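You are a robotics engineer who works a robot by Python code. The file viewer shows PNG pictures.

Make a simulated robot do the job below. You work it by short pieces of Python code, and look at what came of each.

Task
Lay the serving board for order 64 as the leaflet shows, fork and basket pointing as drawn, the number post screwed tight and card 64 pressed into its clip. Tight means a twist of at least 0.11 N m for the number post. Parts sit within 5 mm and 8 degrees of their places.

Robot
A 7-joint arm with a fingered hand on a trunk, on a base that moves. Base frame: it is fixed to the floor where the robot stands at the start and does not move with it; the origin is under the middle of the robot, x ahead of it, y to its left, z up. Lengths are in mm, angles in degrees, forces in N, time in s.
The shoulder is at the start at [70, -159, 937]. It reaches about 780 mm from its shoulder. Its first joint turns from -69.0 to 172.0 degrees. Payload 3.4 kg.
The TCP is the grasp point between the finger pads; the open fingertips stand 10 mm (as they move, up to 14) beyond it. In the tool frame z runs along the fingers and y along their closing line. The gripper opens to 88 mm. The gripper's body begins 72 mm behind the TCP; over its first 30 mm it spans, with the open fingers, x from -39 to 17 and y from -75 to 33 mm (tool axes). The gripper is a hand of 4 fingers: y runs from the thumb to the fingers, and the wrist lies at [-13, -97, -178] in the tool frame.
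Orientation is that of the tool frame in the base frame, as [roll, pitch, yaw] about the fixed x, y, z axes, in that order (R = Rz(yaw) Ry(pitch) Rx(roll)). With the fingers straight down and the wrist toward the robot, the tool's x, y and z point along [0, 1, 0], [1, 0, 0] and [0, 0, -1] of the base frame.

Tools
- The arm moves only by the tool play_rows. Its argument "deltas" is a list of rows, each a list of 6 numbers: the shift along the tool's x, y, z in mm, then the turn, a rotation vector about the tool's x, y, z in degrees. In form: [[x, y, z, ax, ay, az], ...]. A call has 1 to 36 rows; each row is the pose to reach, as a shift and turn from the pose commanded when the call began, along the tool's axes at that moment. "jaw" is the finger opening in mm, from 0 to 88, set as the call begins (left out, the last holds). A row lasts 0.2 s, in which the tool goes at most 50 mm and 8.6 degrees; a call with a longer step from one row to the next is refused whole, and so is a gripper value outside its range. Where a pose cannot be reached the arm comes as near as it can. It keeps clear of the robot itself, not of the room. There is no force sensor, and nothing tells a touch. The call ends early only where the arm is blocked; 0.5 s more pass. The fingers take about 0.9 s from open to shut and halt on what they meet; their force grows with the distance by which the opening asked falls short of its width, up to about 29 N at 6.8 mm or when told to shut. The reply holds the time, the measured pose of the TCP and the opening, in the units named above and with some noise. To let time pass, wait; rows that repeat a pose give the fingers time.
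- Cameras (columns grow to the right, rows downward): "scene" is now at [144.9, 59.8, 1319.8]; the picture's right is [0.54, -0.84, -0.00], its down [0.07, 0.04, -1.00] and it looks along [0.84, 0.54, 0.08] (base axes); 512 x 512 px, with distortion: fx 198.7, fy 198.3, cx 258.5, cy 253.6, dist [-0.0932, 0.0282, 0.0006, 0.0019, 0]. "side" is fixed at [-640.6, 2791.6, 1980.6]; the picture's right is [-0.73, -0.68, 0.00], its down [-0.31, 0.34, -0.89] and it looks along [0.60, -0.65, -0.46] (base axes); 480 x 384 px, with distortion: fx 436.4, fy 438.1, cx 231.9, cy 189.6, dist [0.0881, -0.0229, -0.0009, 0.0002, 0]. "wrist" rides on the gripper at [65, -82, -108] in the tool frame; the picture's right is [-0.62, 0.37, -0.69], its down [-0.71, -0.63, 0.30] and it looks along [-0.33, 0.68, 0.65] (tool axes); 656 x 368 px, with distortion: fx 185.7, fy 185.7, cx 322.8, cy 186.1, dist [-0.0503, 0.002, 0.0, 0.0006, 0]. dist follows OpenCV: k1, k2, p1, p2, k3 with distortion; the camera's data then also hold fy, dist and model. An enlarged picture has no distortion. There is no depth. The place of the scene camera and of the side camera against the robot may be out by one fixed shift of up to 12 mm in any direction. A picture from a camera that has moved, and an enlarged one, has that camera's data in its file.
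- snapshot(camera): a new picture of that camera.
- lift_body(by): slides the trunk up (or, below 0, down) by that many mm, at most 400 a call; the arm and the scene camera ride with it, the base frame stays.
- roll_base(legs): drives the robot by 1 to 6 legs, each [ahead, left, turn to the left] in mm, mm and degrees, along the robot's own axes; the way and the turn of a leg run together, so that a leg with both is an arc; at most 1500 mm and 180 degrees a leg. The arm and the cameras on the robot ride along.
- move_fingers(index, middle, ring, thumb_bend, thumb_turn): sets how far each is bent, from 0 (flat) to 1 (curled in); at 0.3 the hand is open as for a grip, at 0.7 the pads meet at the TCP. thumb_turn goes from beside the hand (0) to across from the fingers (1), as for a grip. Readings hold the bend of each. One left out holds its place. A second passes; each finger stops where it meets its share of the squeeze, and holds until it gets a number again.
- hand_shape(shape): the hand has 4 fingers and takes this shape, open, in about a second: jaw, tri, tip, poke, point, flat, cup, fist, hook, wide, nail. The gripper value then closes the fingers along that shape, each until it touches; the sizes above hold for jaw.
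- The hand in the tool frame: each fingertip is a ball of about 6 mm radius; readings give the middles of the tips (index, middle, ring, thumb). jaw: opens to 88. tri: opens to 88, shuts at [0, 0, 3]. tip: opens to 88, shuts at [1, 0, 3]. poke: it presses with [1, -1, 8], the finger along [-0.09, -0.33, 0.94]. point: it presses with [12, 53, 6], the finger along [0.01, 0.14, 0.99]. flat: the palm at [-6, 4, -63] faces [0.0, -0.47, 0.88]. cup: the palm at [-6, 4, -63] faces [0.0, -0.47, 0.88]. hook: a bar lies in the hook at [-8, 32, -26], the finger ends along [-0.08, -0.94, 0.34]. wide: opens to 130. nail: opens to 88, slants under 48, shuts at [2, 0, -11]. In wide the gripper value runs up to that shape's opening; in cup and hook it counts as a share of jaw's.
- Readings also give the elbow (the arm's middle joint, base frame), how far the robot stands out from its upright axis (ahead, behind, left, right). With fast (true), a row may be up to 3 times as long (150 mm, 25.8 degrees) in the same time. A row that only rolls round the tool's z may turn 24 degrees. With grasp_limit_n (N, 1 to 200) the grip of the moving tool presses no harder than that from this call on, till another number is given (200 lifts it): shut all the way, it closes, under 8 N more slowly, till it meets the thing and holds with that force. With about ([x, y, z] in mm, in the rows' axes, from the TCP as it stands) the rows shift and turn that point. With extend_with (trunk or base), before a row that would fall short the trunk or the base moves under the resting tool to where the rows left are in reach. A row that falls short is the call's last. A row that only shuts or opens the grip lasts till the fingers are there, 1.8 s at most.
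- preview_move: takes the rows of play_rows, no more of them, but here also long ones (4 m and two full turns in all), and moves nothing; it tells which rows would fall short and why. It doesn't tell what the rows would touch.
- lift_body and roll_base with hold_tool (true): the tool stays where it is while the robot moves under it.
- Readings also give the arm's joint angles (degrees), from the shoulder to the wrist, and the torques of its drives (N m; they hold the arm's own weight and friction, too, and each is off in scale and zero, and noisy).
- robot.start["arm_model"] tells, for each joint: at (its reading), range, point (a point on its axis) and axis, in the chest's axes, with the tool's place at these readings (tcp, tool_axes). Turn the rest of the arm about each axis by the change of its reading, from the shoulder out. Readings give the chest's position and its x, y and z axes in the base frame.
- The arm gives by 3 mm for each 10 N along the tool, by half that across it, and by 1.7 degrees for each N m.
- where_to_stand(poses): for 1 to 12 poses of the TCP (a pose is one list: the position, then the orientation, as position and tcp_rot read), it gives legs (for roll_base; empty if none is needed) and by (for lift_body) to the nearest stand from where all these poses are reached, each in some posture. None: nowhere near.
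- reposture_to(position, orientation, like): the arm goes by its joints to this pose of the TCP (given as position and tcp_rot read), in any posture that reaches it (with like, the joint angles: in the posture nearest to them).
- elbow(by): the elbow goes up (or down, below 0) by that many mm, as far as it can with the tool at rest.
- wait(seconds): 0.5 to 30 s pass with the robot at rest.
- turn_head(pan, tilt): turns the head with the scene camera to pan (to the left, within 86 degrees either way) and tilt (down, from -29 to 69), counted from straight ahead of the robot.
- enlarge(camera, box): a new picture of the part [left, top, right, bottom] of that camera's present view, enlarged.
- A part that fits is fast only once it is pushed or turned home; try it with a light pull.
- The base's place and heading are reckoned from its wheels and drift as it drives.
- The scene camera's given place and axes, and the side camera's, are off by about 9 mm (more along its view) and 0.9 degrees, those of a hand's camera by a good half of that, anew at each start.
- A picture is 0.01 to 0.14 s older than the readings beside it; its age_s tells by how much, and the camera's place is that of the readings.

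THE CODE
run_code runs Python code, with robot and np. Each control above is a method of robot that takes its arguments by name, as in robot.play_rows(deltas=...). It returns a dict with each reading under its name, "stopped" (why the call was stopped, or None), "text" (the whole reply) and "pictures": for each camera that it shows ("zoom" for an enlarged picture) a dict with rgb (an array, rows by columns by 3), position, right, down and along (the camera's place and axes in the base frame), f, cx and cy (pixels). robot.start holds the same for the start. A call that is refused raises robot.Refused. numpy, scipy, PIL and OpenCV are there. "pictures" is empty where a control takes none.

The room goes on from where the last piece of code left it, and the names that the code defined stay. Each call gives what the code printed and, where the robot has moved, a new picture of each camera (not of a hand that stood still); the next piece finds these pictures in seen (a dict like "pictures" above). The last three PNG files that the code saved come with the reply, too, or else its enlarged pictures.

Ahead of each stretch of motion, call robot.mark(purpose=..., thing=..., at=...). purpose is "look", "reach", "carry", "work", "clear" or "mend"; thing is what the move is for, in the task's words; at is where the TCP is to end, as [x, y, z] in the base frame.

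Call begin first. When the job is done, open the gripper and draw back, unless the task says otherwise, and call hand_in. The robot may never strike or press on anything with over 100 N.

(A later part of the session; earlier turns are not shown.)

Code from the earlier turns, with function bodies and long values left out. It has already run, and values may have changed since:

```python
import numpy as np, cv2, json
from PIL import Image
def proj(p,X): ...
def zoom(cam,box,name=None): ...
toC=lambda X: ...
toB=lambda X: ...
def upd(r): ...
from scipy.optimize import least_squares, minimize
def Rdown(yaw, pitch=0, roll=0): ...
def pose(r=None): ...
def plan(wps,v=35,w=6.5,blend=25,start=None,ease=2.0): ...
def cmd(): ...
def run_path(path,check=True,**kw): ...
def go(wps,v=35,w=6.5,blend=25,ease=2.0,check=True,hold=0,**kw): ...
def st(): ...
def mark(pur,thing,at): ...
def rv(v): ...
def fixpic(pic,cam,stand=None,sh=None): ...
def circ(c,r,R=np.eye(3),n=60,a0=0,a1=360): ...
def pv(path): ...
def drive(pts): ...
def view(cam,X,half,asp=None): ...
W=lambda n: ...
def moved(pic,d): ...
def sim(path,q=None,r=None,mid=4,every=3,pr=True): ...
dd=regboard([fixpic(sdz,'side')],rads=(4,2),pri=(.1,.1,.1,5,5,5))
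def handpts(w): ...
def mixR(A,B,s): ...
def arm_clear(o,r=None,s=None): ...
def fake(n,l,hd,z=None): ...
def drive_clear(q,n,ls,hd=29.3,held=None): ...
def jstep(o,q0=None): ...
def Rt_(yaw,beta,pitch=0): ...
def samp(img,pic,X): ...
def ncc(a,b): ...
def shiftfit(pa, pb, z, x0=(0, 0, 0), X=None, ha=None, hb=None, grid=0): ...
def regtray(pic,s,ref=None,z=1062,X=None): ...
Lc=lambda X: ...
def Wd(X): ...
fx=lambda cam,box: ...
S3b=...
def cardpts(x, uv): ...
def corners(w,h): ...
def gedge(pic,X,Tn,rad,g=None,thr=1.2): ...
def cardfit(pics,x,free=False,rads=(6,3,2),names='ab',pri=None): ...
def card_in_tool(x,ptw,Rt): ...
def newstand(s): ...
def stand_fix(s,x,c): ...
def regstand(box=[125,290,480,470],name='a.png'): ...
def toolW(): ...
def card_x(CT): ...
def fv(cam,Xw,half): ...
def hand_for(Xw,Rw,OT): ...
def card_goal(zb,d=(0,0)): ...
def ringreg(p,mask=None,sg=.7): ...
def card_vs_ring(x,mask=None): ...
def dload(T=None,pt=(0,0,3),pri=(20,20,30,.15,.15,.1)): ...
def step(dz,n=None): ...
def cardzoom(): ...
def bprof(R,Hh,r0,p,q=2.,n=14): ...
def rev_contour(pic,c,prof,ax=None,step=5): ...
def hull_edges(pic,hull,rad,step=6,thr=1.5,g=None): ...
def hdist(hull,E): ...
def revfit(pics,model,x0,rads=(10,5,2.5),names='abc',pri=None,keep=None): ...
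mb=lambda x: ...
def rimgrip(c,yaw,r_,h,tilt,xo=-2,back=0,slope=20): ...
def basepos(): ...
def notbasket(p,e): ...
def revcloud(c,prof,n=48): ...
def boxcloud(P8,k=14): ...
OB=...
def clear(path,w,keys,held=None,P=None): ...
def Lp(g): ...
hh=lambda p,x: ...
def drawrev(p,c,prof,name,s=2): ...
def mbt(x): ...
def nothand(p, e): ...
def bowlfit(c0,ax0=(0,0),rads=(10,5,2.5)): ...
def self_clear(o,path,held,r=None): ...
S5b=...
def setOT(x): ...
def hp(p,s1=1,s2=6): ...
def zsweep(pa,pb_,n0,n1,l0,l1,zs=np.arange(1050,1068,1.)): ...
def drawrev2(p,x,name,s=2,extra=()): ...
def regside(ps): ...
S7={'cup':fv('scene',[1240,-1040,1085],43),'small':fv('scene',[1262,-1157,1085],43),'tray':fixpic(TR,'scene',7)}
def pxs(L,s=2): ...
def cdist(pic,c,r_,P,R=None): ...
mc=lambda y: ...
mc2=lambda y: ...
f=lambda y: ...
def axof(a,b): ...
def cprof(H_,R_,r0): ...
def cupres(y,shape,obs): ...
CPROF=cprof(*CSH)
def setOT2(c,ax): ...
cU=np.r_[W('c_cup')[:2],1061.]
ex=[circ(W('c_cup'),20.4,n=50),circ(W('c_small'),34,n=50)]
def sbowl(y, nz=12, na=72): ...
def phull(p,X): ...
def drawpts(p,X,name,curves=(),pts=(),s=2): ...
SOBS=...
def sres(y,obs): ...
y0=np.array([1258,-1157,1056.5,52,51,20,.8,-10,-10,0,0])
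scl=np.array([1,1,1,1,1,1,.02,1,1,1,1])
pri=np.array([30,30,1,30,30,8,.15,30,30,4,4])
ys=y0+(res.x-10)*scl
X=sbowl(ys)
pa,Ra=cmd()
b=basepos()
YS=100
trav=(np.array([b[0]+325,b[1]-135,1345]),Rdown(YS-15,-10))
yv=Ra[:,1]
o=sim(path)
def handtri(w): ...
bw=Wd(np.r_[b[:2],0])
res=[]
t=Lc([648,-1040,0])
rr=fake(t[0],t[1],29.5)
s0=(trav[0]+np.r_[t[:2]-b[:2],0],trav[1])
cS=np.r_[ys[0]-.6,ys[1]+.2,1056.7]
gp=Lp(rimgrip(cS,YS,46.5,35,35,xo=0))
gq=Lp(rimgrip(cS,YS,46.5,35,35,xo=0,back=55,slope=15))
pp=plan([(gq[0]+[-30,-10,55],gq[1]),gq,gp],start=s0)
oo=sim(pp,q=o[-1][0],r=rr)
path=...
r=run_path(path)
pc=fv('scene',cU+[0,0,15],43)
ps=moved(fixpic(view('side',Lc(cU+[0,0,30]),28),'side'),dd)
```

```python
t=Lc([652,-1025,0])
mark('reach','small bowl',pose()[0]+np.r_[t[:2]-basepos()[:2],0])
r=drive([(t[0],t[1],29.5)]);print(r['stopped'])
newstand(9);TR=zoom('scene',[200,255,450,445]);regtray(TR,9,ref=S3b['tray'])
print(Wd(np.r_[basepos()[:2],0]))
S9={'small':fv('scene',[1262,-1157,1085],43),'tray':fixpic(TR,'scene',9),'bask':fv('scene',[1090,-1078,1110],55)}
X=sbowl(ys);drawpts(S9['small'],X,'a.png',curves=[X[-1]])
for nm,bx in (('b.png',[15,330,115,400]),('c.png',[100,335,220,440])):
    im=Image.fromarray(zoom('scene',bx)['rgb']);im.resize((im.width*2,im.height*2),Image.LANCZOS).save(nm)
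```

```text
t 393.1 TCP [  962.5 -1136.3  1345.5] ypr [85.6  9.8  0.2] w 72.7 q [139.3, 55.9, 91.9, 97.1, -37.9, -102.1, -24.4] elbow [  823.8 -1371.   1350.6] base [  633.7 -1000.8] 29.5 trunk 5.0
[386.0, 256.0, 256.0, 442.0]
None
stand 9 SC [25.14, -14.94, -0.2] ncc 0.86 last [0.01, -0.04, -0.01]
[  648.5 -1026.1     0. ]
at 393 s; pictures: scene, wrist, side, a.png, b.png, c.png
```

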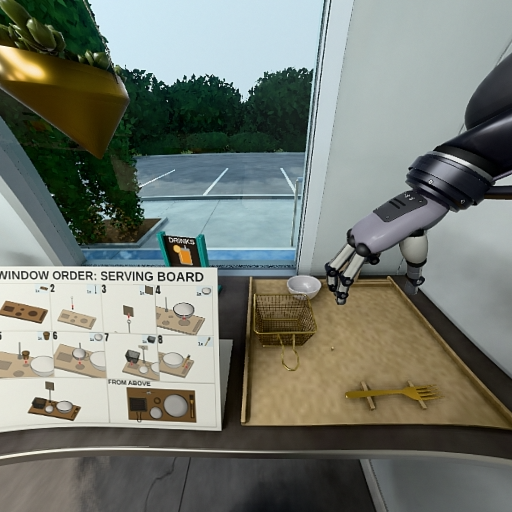

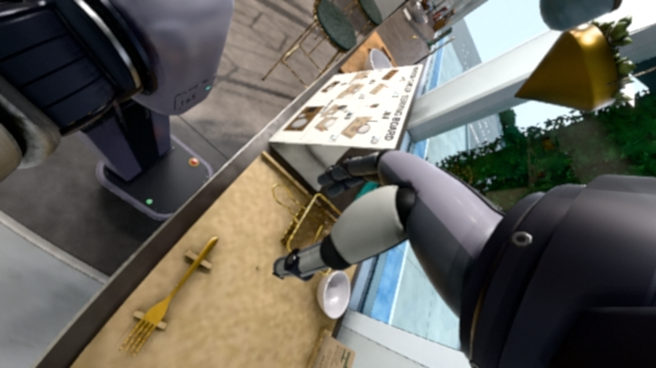

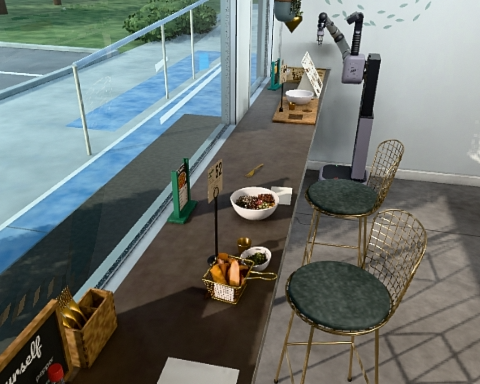

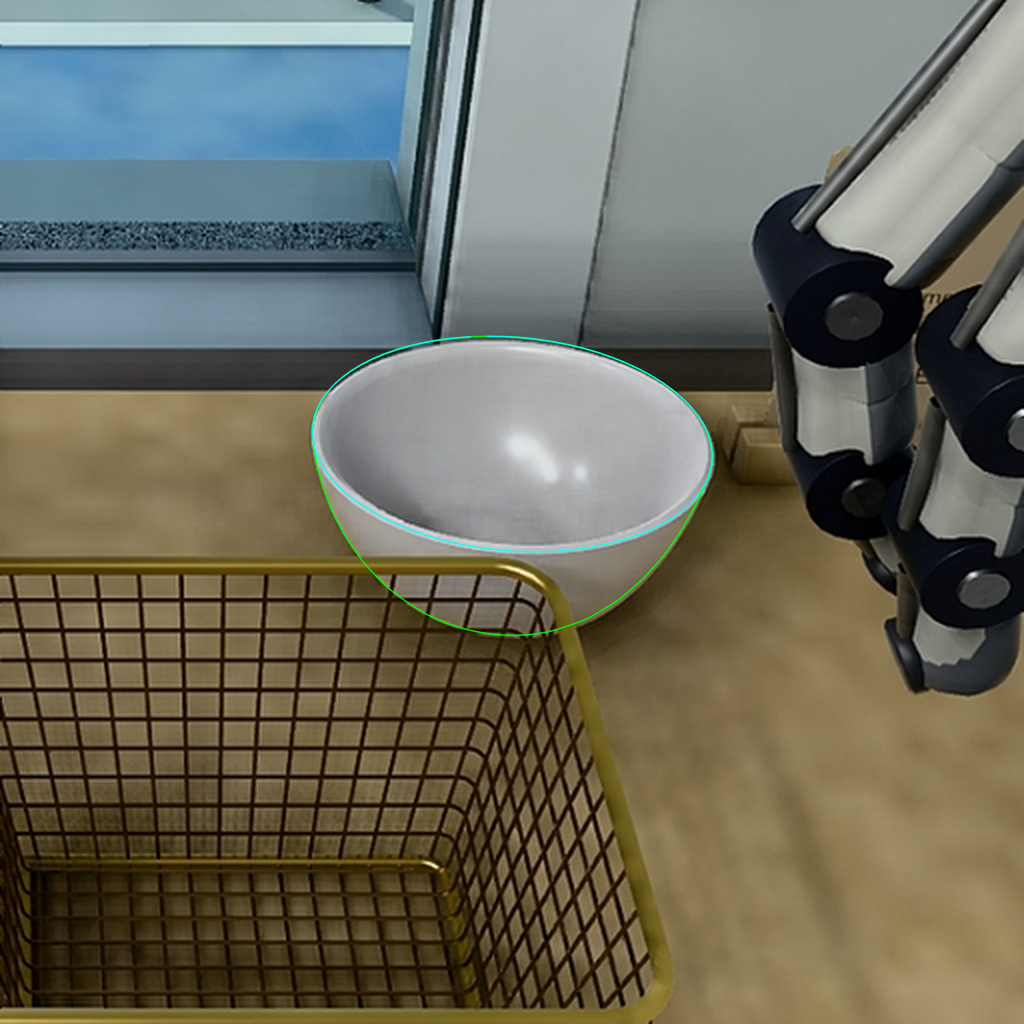

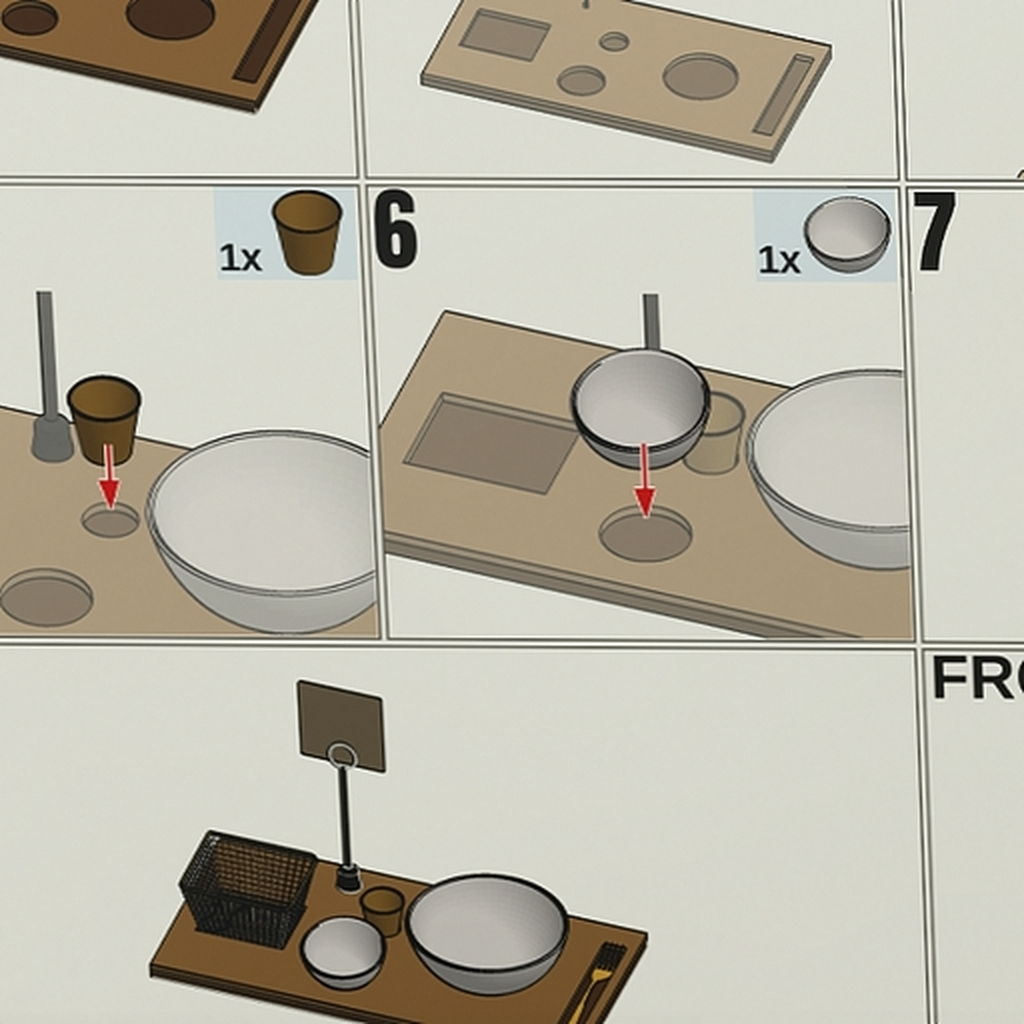

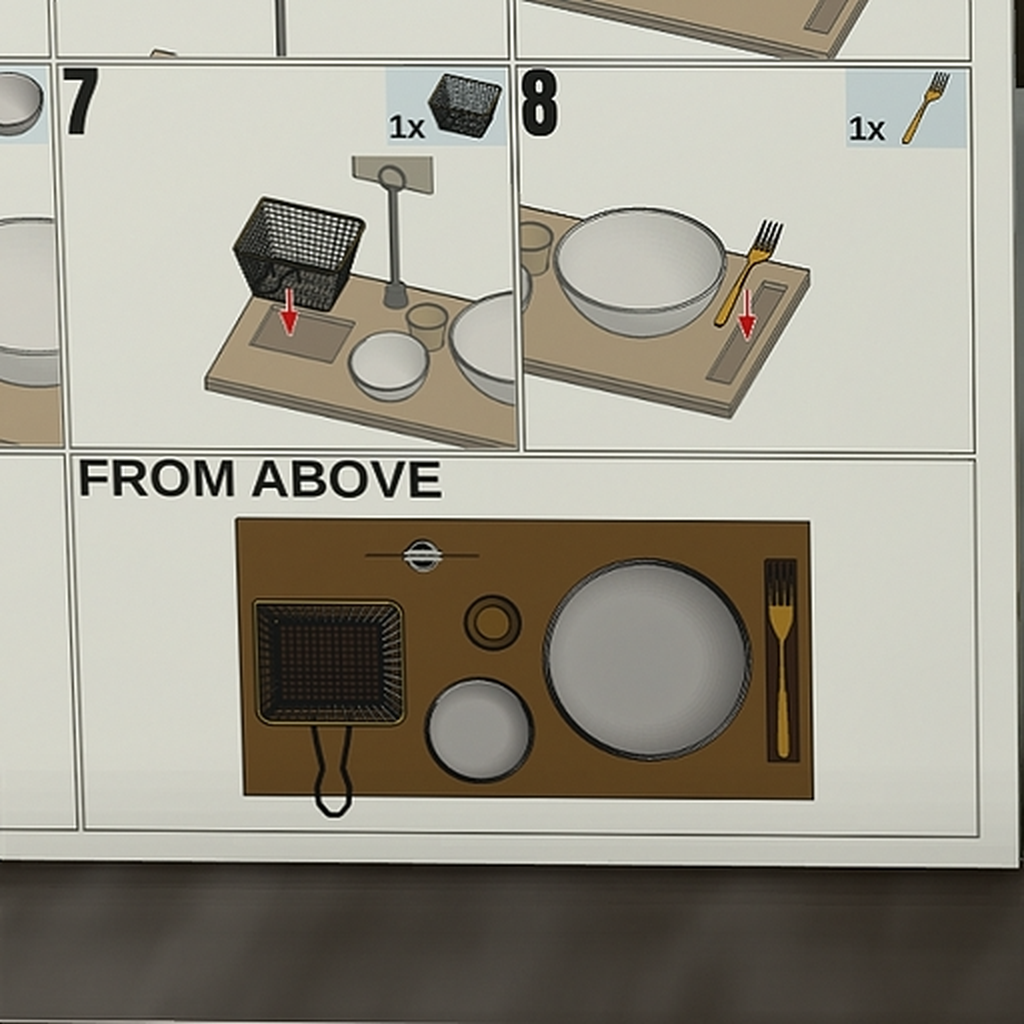

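```python
gp=Lp(rimgrip(cS,YS,46.5,35,35,xo=0));gq=Lp(rimgrip(cS,YS,46.5,35,35,xo=0,back=45,slope=15))
path=plan([(gq[0]+[-35,-10,50],gq[1]),gq],v=34,start=cmd());full=path+plan([gp],v=15,start=gq);o=sim(full)
t=pv(full);print(len(path),t,jstep(o),min(arm_clear(o)));clear(full,34,['bask','small','c46'],P=handtri(34))
assert t.startswith('every row')
r=run_path(path,jaw=34,grasp_limit_n=200);st();print(r['fingertips'],pose()[0]-gq[0])
pw=fv('wrist',cS+[0,0,25],120);pc=fv('scene',cS+[0,0,25],43)
drawpts(pw,X,'a.png',curves=[X[-1]],pts=[X[0]]);drawpts(pc,X,'b.png',curves=[X[-1]])
S9['w']=fx('wrist',[0,0,655,367])
```

```text
0 [ 139.   55.   91.   97.  -39. -102.  -26.] 0.0 el [  825. -1370.  1351.] wr [  978. -1198.  1534.]
3 [133.  46.  84.  89. -47. -99. -38.] 0.0 el [  866. -1336.  1358.] wr [ 1054. -1154.  1492.]
6 [126.  32.  77.  74. -54. -97. -51.] 0.0 el [  913. -1278.  1357.] wr [ 1134. -1106.  1443.]
9 [117.  13.  70.  48. -59. -97. -67.] 0.0 el [  956. -1192.  1333.] wr [ 1211. -1058.  1389.]
12 [108.   1.  67.  26. -60. -96. -77.] 0.0 el [  974. -1135.  1290.] wr [ 1249. -1046.  1338.]
15 [107.   5.  65.  33. -59. -92. -75.] 0.0 el [  976. -1155.  1285.] wr [ 1250. -1053.  1309.]
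17 [106.   7.  64.  35. -59. -90. -75.] 0.0 el [  977. -1161.  1281.] wr [ 1251. -1057.  1295.]
13 every row is in reach 10.5 129
bask [174, 161, 147, 132, 116, 102, 86, 60, 40, 31, 37, 47, 51, 50, 49, 50, 50, 50]
small [303, 279, 248, 218, 188, 159, 131, 105, 81, 61, 39, 25, 22, 19, 14, 12, 13, 13]
c46 [354, 332, 304, 276, 248, 220, 194, 170, 149, 133, 125, 122, 122, 121, 118, 114, 111, 110]
t 396.2 TCP [ 1241.7 -1069.   1138.5] ypr [100.2  34.8   0.2] w 33.7 q [107.1, 1.6, 72.2, 25.5, -65.1, -97.8, -76.3] elbow [  972.1 -1133.8  1286.1] base [  633.7 -1000.8] 29.5 trunk 5.0
[[7.1, 22.9, 3.0], [-7.0, 23.4, 3.5], [-21.0, -6.3, -46.2], [0.3, -24.7, 3.1]] [1.  1.2 1.3]
at 396 s; pictures: scene, wrist, side, a.png, b.png
```

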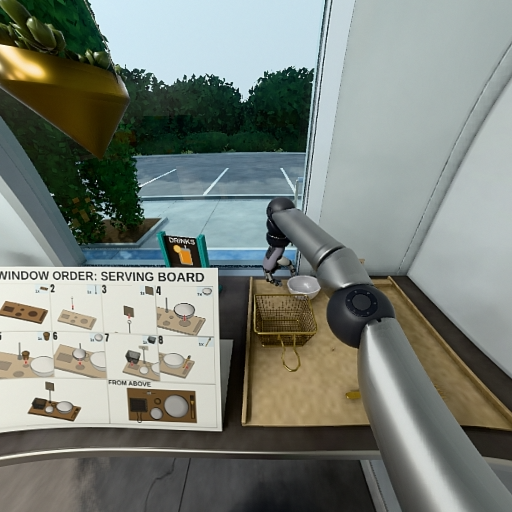

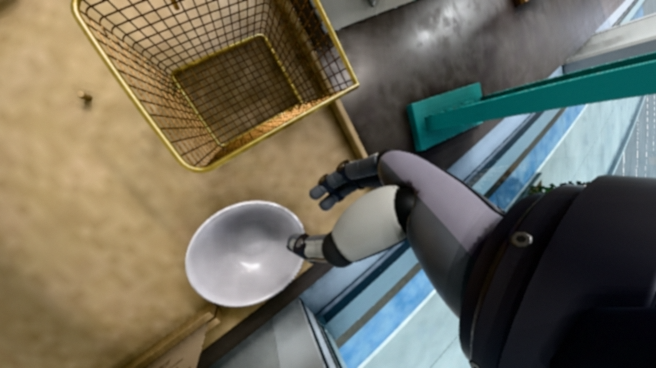

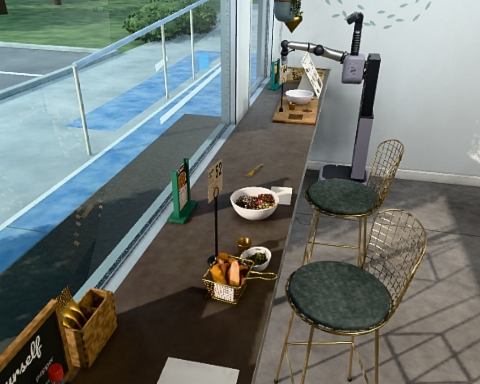

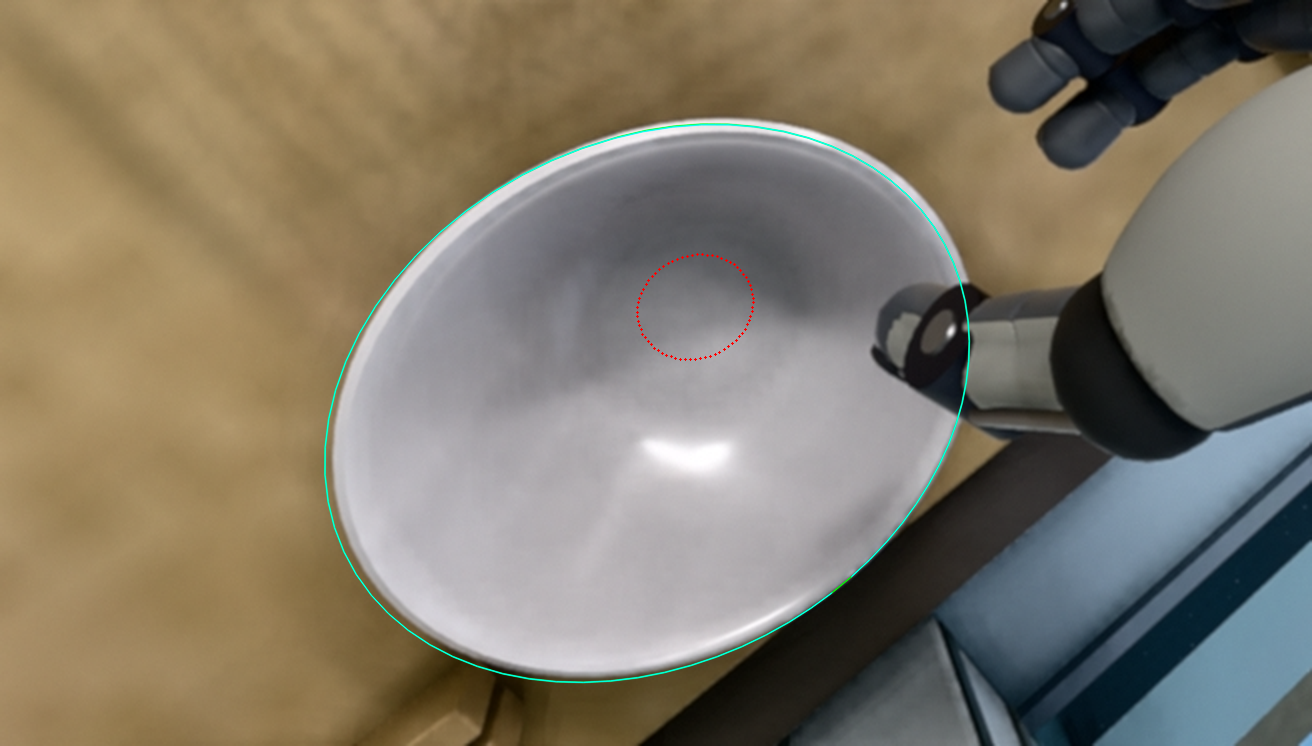

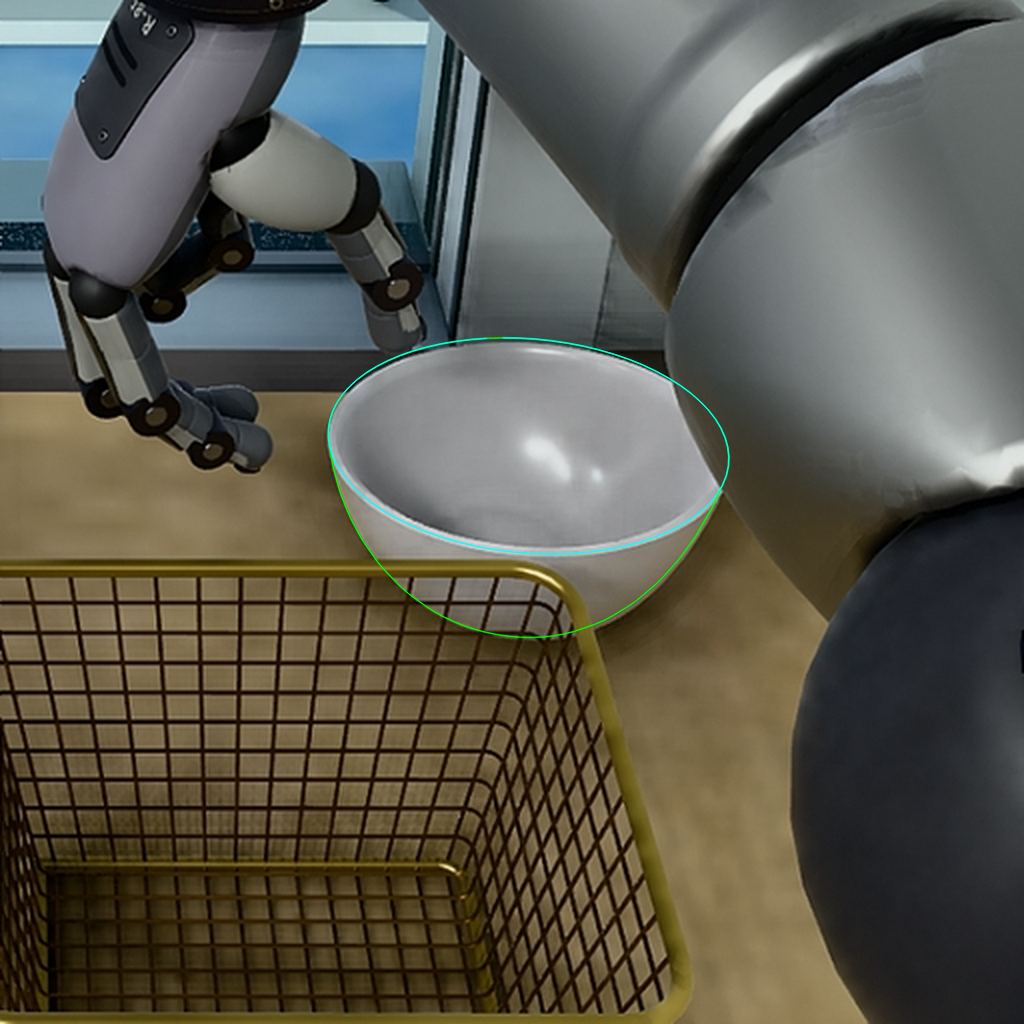

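```python
ys[:2]+=[-.8,.6];cS=np.r_[ys[0]-.3,ys[1]+.1,1056.7];X=sbowl(ys)
gp=Lp(rimgrip(cS,YS,46.2,34,35,xo=0));err=pose()[0]-cmd()[0]
go([(gp[0]-err*.7,gp[1])],v=14);print(pose()[0]-gp[0])
pT,RT=toolW();OTS0=(RT.T@(ys[:3]-pT),RT.T);XS=X-ys[:3]
r=upd(robot.play_rows(deltas=[[0]*6],jaw=0,grasp_limit_n=200));st();print(r['fingertips'])
pw=fv('wrist',cS+[0,0,25],120);pc=fv('scene',cS+[0,0,25],43)
drawpts(pw,X,'a.png',curves=[X[-1]],pts=[X[0]]);drawpts(pc,X,'b.png',curves=[X[-1]])
```

```text
t 398.8 TCP [ 1241.2 -1079.6  1091.5] ypr [100.2  34.8   0.2] w 33.7 q [103.9, 8.8, 73.5, 37.8, -68.4, -91.8, -71.9] elbow [  977.8 -1166.3  1269.8] base [  633.8 -1000.9] 29.5 trunk 5.0
[-1.1  1.9 -1.2]
t 401.2 TCP [ 1242.3 -1080.1  1091.5] ypr [100.2  34.8   0.2] w 0.0 q [103.9, 8.8, 73.5, 37.8, -68.3, -91.7, -72.0] elbow [  977.8 -1166.3  1269.8] base [  633.8 -1000.9] 29.5 trunk 5.0
[[9.0, 0.5, 2.5], [-6.9, 4.8, 1.7], [-20.9, -6.9, -50.9], [-1.0, -6.6, 2.5]]
at 401 s; pictures: scene, wrist, side, a.png, b.png
```

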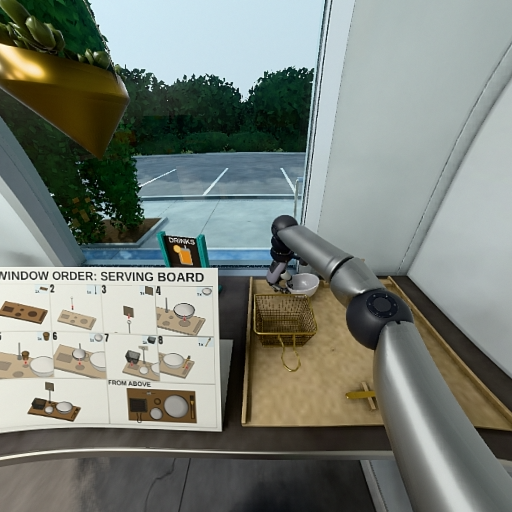

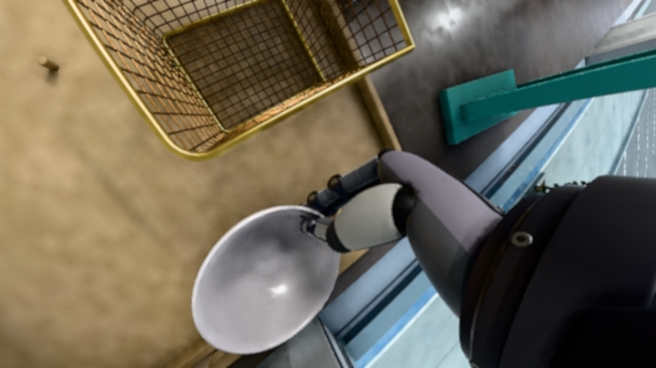

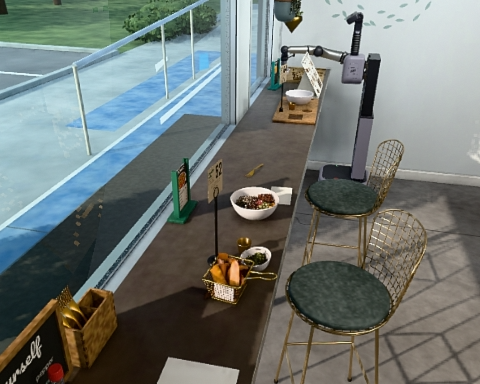

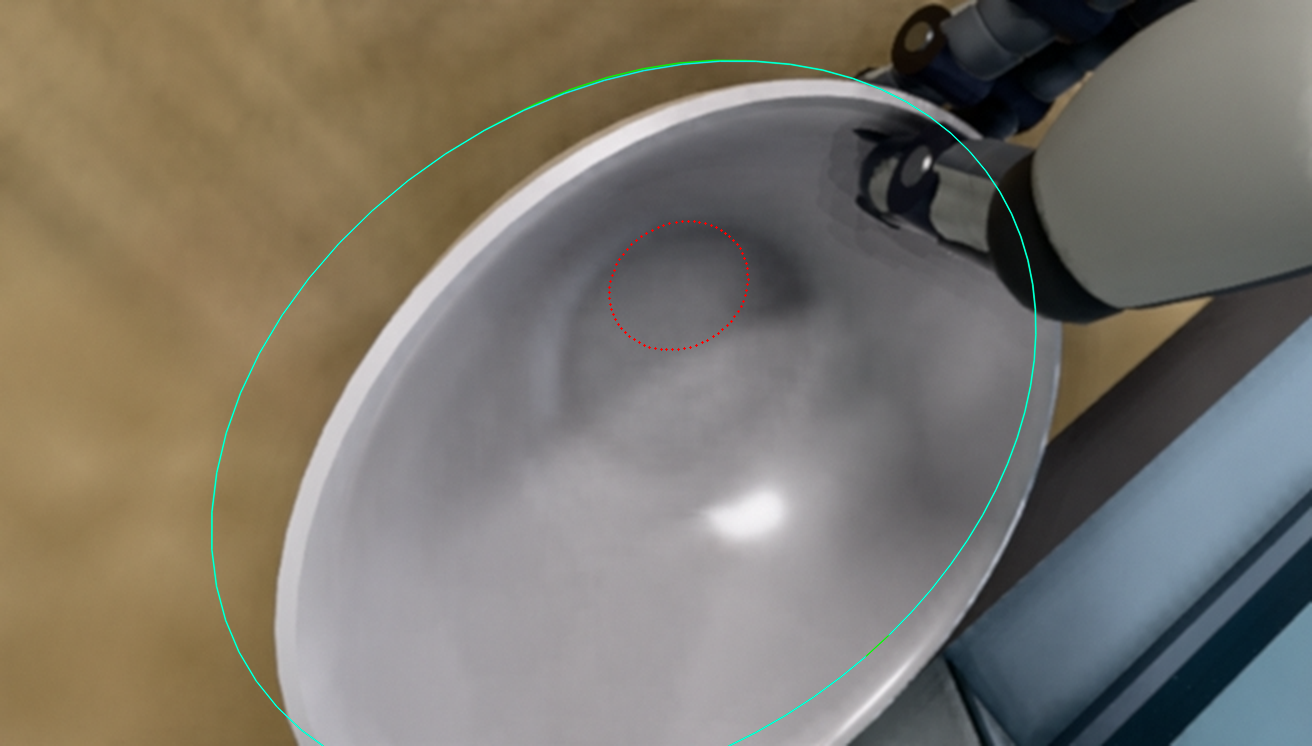

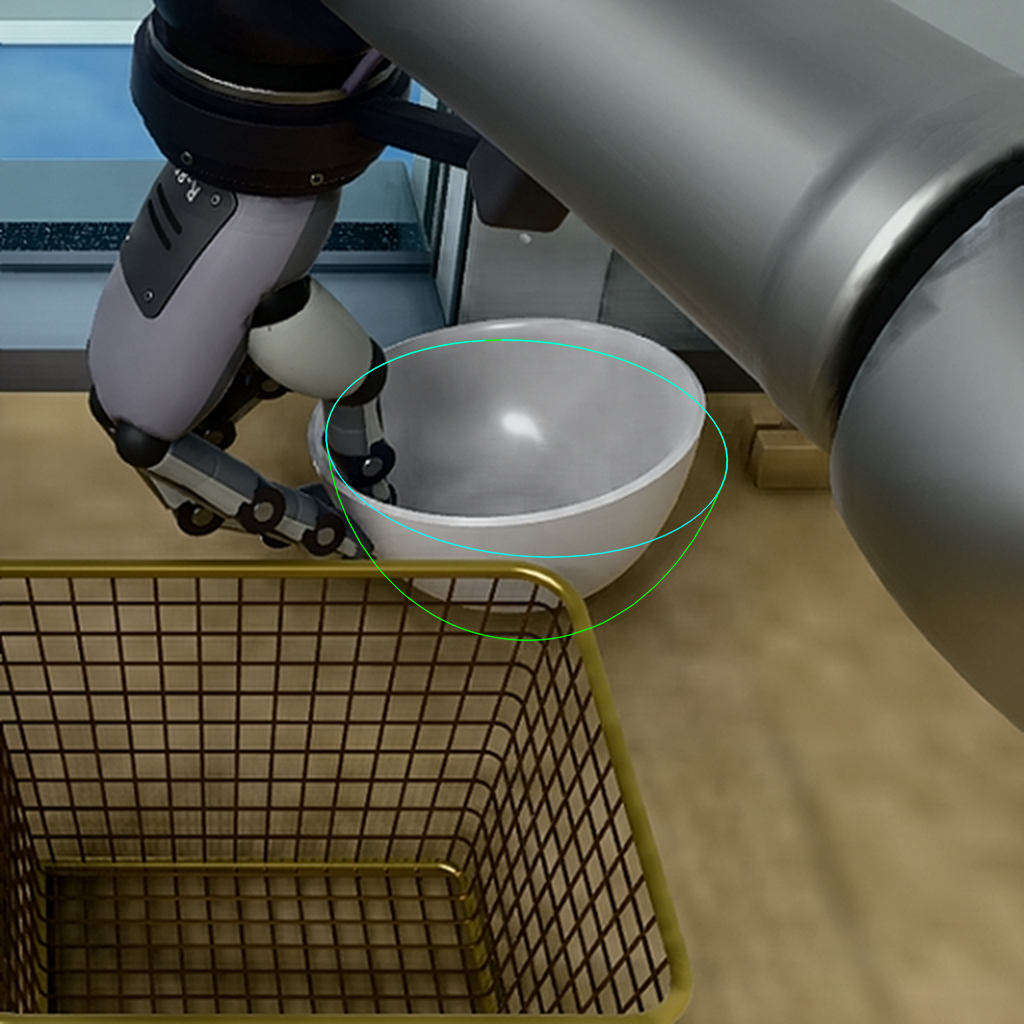

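```python
def sposed(y,R_=np.eye(3)): return XS@(rv(y[3:6])@R_).T+y[:3]
def sfit(pics,c0,R_=np.eye(3),rads=(8,4,2.5),obs=None,pri=(15,15,15,15,15,5),names='abc',keep=nothand):
    y=np.r_[c0,0,0,0.];y0=y.copy();pri=np.array(pri,float)
    for rad in rads:
        if obs is None or rad!=rads[0]:
            E=[]
            for p_ in pics:
                Xp=sposed(y,R_);e=hull_edges(p_,phull(p_,Xp),rad);e=e[keep(p_,e)] if keep else e
                E.append((p_,None,e))
        else: E=obs
        def f(d):
            yy=y+d-10;Xp=sposed(yy,R_);out=[]
            for p_,rm,sd in E:
                s_=np.linalg.norm(toC(p_['position'])-yy[:3])/p_['f']/.5
                if rm is not None: out.append(hdist(phull(p_,Xp[-1]),rm)*s_)
                if sd is not None and len(sd): out.append(hdist(phull(p_,Xp),sd)*s_*.5)
            if obs is not None and E is not obs:
                for p_,rm,sd in obs:
                    if rm is not None: out.append(hdist(phull(p_,Xp[-1]),rm)*np.linalg.norm(toC(p_['position'])-yy[:3])/p_['f']/.5)
            return np.r_[np.concatenate(out),(yy-y0)/pri]
        res=least_squares(f,np.full(6,10.),diff_step=.02,loss='soft_l1',max_nfev=30);y=y+res.x-10
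    print('fit',(y-np.r_[c0,0,0,0]).round(1).tolist(),'mean',np.abs(res.fun).mean().round(2))
    Xp=sposed(y,R_);Rf=rv(y[3:6])@R_
    for p_,nm in zip(pics,names): drawpts(p_,Xp,nm+'.png',curves=[Xp[-1]],pts=[circ(y[:3]+Rf[:,2]*4,22,Rf,40)])
    return y[:3],Rf
obs=[(pw,pxs([(800,79),(680,98),(560,152),(440,255),(350,380),(295,500),(275,630),(1060,340),(1045,450),(985,580),(900,700)]),None),
(pc,pxs([(530,318),(620,328),(685,365),(706,410),(680,462),(610,503),(500,526),(400,517),(450,324),(308,435)]),pxs([(698,455),(680,505),(640,560),(595,595),(500,610),(440,600)]))]
cSn,RSn=sfit([pw,pc],ys[:3],obs=obs,rads=(8,3));print(cSn,RSn[:,2],np.degrees(np.arccos(RSn[2,2])))
```

```text
fit [4.6, -2.3, 4.7, -7.8, 1.8, -0.3] mean 0.39
[ 1270.  -1158.2  1061.4] [0.  0.1 1. ] 8.042096107287499
at 401 s; pictures: a.png, b.png
```

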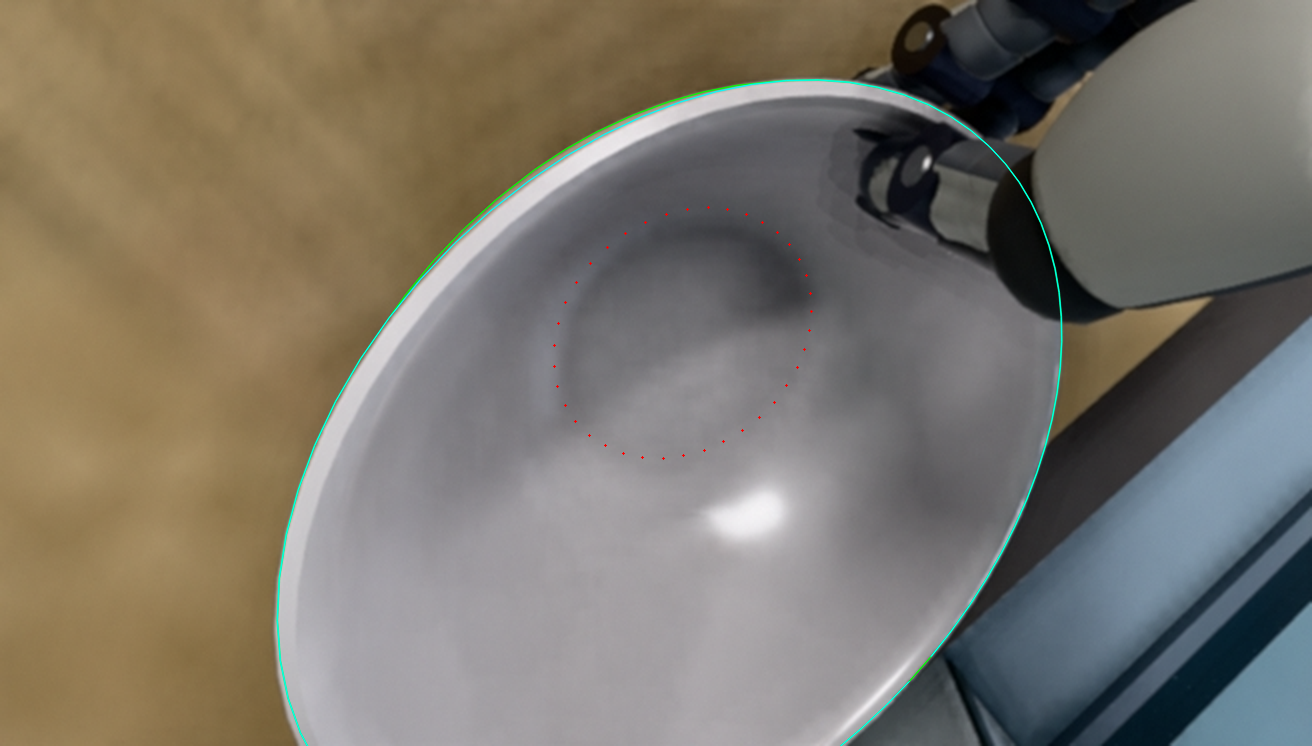

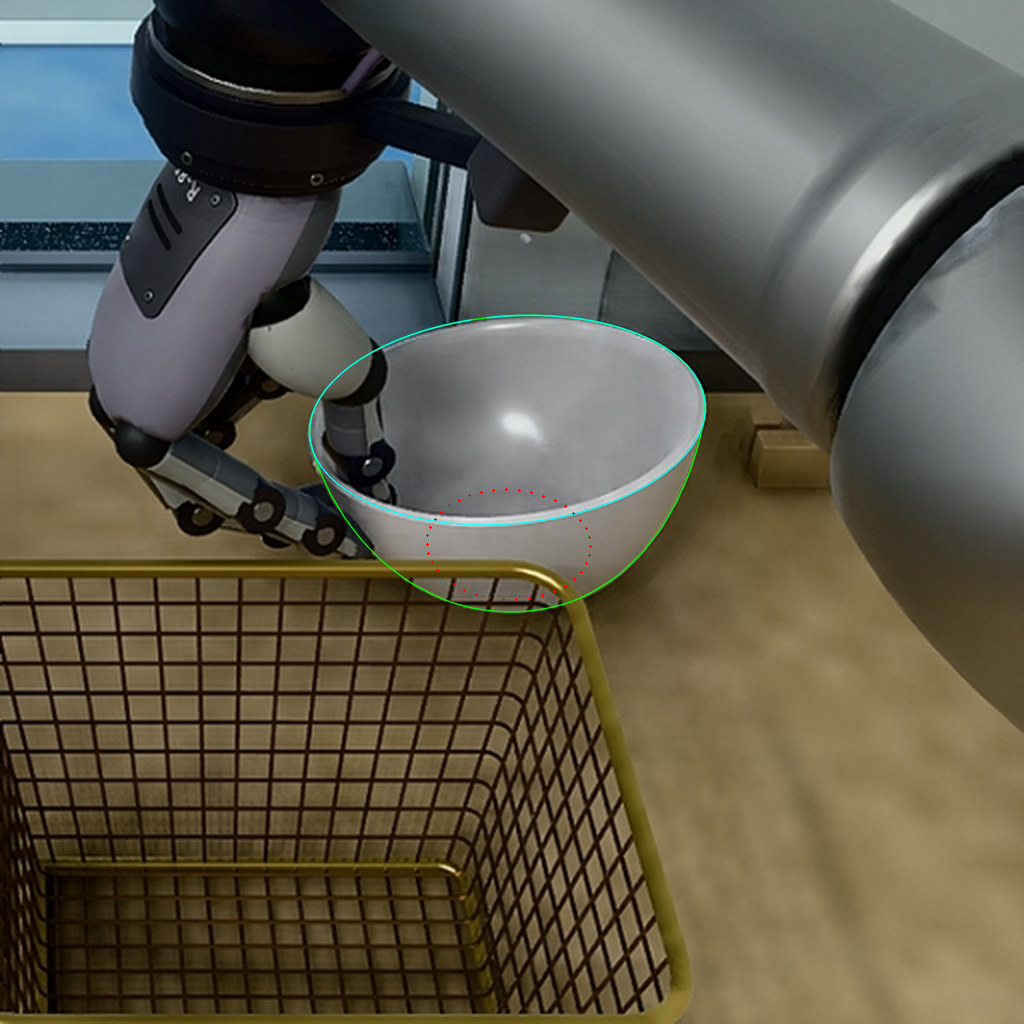

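```python
def setOT3(c,R_):
    pT,RT=toolW();return (RT.T@(c-pT),RT.T@R_)
OTS=setOT3(cSn,RSn);heldS=OTS[0]+XS[::2,::3].reshape(-1,3)@OTS[1].T
g1=hand_for(cSn+[-2,0,12],mixR(RSn,np.eye(3),.4),OTS);g2=hand_for(cSn+[-8,-4,40],np.eye(3),OTS)
path=plan([g1,g2],v=12,w=3,start=cmd(),blend=6);print(pv(path));clear(path,2,['bask','c46'],held=heldS,P=handtri(2))
mark('carry','small bowl',g2[0])
r=run_path(path);st();print(r['fingertips'])
def slook(OT,side=False,rads=(8,4,2.5),half=43):
    pT,RT=toolW();c=pT+RT@OT[0];R_=RT@OT[1]
    pics=[fv('wrist',c+R_[:,2]*35,150),fv('scene',c+[0,0,25],half)]
    if side: pics.append(moved(fixpic(view('side',Lc(c+[0,0,30]),28),'side'),dd))
    return sfit(pics,c,R_,rads=rads,pri=(10,10,10,10,10,3))
cSn,RSn=slook(OTS);print(cSn,RSn[:,2].round(3).tolist())
```

```text
every row is in reach
bask [42, 39, 34, 31, 30, 30]
c46 [43, 44, 42, 40, 39, 39]
t 403.1 TCP [ 1233.6 -1086.4  1137. ] ypr [98.7 27.5 -3.3] w 0.0 q [108.9, 16.2, 76.6, 45.5, -63.6, -91.3, -70.8] elbow [  967.9 -1206.4  1296.9] base [  633.8 -1000.9] 29.5 trunk 5.0
[[7.0, 0.8, 3.0], [-6.9, 4.8, 1.7], [-21.0, -4.1, -54.3], [-1.0, -6.6, 2.5]]
fit [0.4, -0.9, 1.0, -0.5, -0.2, 1.0] mean 0.38
[ 1262.9 -1160.8  1101.8] [-0.004, 0.011, 1.0]
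at 403 s; pictures: scene, wrist, side, a.png, b.png
```

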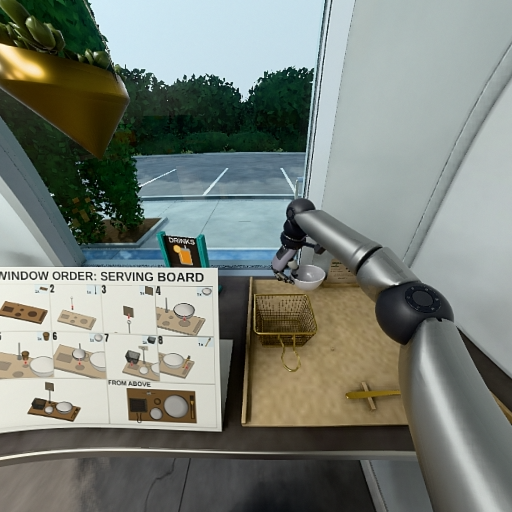

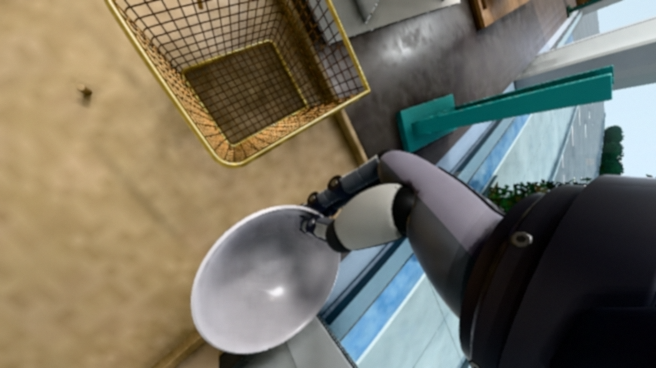

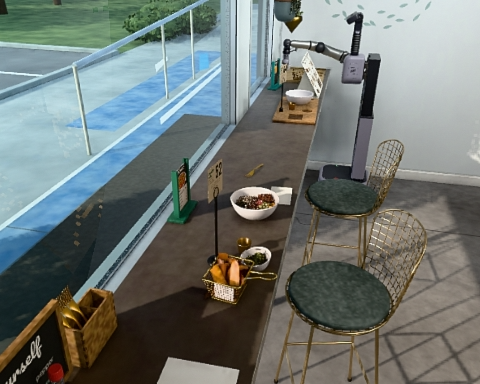

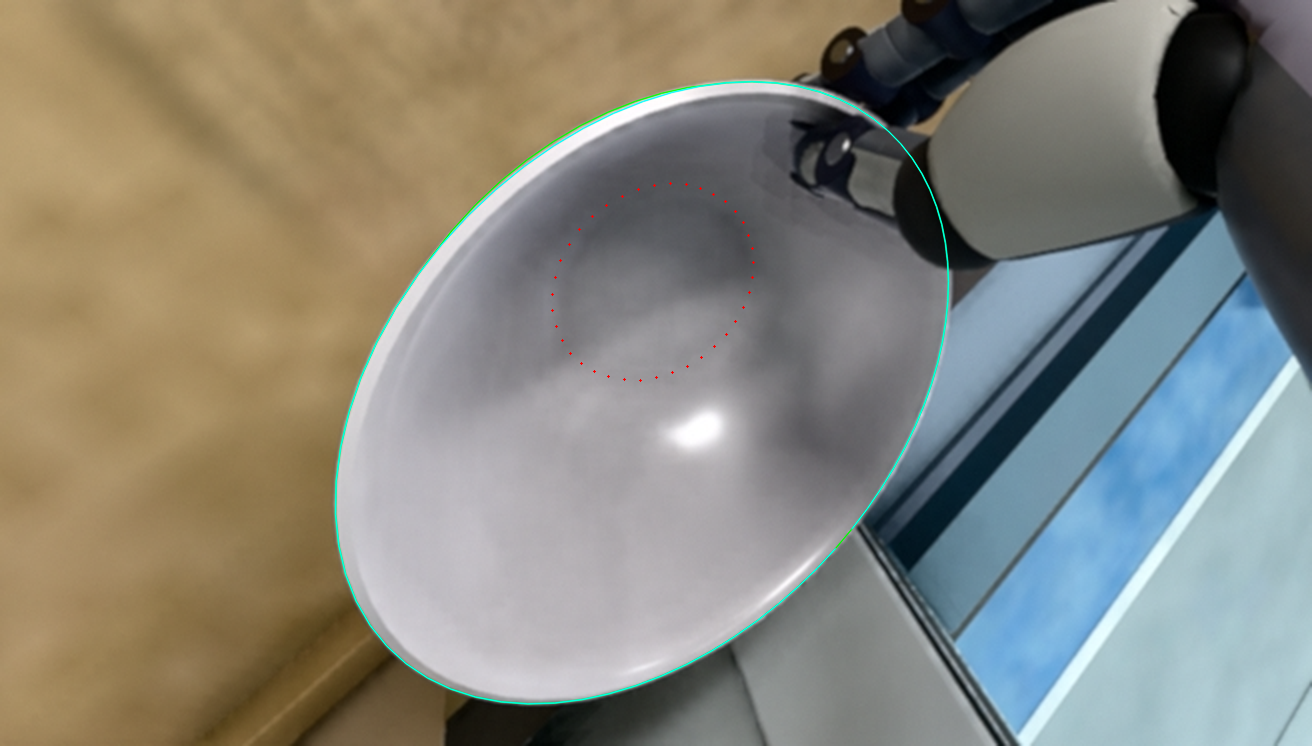

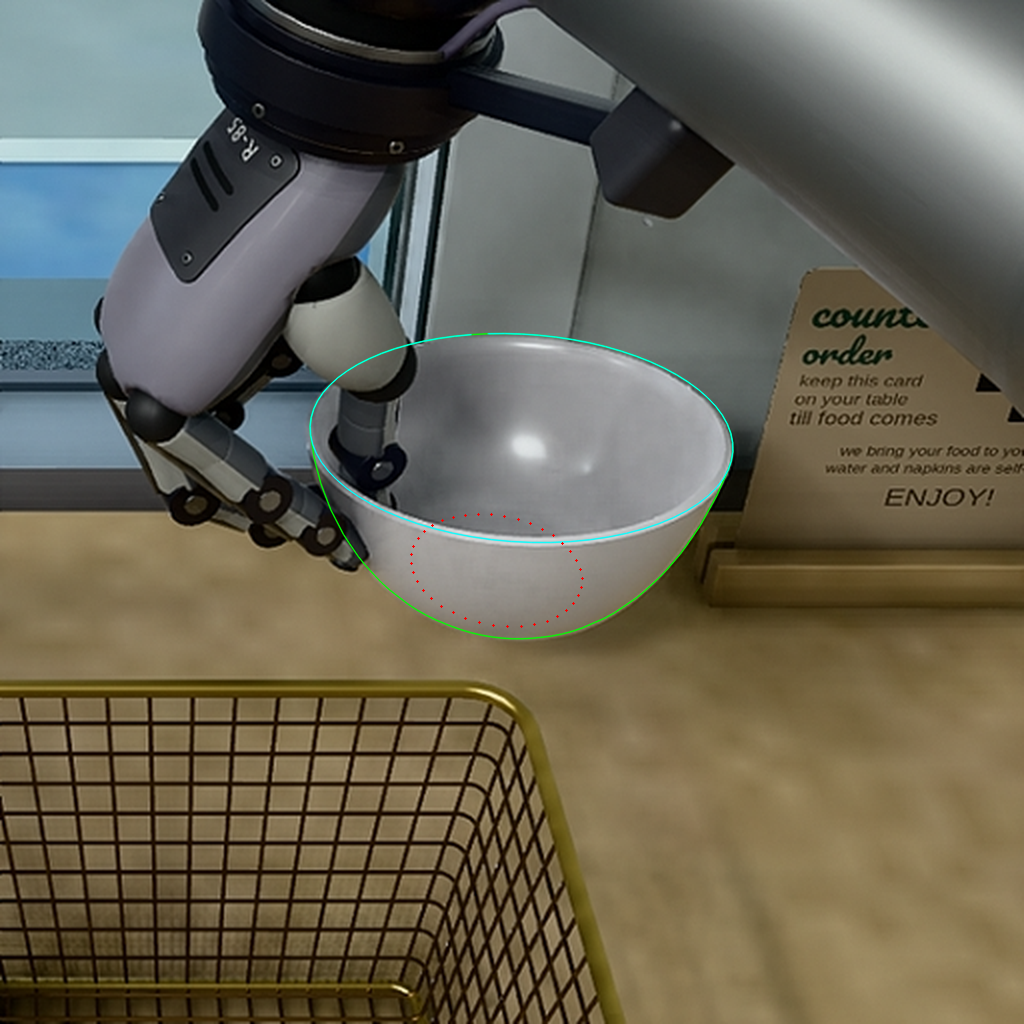

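```python
OTS=setOT3(cSn,RSn);b=basepos();bw=Wd(np.r_[b[:2],0])
gt=hand_for(np.array([bw[0]+300,bw[1]-215,1265]),np.eye(3),OTS)
g1=hand_for(cSn+[-15,-8,62],np.eye(3),OTS);g2=hand_for(cSn+[-110,-35,120],np.eye(3),OTS)
path=plan([g1,g2,gt],v=30,start=cmd(),blend=20);o=sim(path);t=pv(path);print(len(path),t,jstep(o),min(self_clear(o,path,heldS)));clear(path,2,['bask','c46'],held=heldS,P=handtri(2))
res=[];tb=np.array([545,-140])
for t_ in np.linspace(0,1,14):
    c=Lc(np.r_[bw[:2]+(tb-bw[:2])*t_,0]);res.append(drive_clear(o[-1][0],c[0],[c[1]],29.7,held=heldS)[0].tolist())
print(res)
tl=Lc(np.r_[tb,0]);rr=fake(tl[0],tl[1],29.5);s0=(gt[0]+np.r_[tl[:2]-b[:2],0],gt[1]);cV=np.r_[W('c_small')[:2],1061.]
pp=plan([hand_for(cV+[-25,0,80],np.eye(3),OTS),hand_for(cV,np.eye(3),OTS)],start=s0);oo=sim(pp,q=o[-1][0],r=rr);clear(pp,30,['big','cup','card'],held=heldS,P=handtri(30))
assert t.startswith('every row') and np.min(res)>45
mark('carry','small bowl',gt[0])
r=run_path(path);st();print(r['fingertips'])
cSn,RSn=slook(OTS,half=70);S9['bask2']=fv('scene',[1090,-1078,1110],55);S9['fork']=fv('scene',[963,-1290,1070],60)
```

```text
0 [110.  17.  76.  47. -63. -92. -71.] 0.0 el [  969. -1210.  1300.] wr [ 1235. -1093.  1348.]
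3 [118.  21.  76.  52. -59. -97. -67.] 0.0 el [  951. -1227.  1335.] wr [ 1206. -1105.  1413.]
6 [128.  33.  75.  73. -54. -98. -58.] 0.0 el [  908. -1285.  1362.] wr [ 1136. -1125.  1455.]
9 [138.  45.  75.  92. -49. -99. -49.] 0.0 el [  860. -1333.  1370.] wr [ 1058. -1143.  1475.]
12 [ 147.   55.   77.  106.  -44. -103.  -41.] 0.0 el [  815. -1369.  1363.] wr [  977. -1162.  1492.]
15 [ 151.   61.   81.  113.  -38. -107.  -35.] 0.0 el [  791. -1387.  1351.] wr [  924. -1174.  1504.]
16 every row is in reach 8.6 68
bask [31, 33, 40, 43, 49, 63, 78, 88, 95, 102, 109, 119, 133, 149, 158, 161]
c46 [39, 40, 47, 60, 79, 102, 125, 149, 174, 199, 224, 250, 277, 304, 324, 330]
[[283, 201], [245, 148], [212, 109], [195, 90], [193, 75], [199, 80], [205, 88], [212, 95], [218, 103], [225, 110], [232, 117], [242, 129], [260, 160], [270, 207]]
0 [ 150.   60.   82.  114.  -39. -106.  -34.] 0.0 el [ 691. -500. 1353.] wr [ 821. -281. 1499.]
3 [142.  49.  80. 115. -44. -92. -31.] 0.0 el [ 734. -465. 1372.] wr [ 858. -212. 1454.]
6 [134.  34.  77. 109. -50. -81. -28.] 0.0 el [ 785. -406. 1381.] wr [ 898. -136. 1404.]
9 [126.  26.  72. 106. -57. -71. -27.] 0.0 el [ 822. -369. 1361.] wr [ 933.  -99. 1331.]
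11 [123.  25.  69. 106. -60. -68. -28.] 0.0 el [ 831. -366. 1348.] wr [ 942.  -99. 1300.]
big [143, 126, 106, 88, 72, 59, 51, 50, 43, 34, 37, 40]
cup [273, 250, 220, 191, 163, 136, 111, 88, 66, 45, 35, 34]
card [279, 260, 237, 215, 195, 177, 164, 152, 142, 133, 126, 123]
t 407.3 TCP [  921.4 -1164.7  1301. ] ypr [97.5 27.  -3.3] w 0.0 q [143.5, 60.3, 89.4, 112.9, -40.1, -109.1, -32.2] elbow [  803.7 -1382.9  1343.9] base [  633.8 -1000.9] 29.5 trunk 5.0
[[7.0, 0.8, 3.0], [-6.9, 4.8, 1.7], [-21.0, -4.1, -54.3], [-1.0, -6.6, 2.5]]
fit [-0.7, 1.7, -1.1, 1.1, -0.8, 3.5] mean 0.36
at 407 s; pictures: scene, wrist, side, a.png, b.png
```

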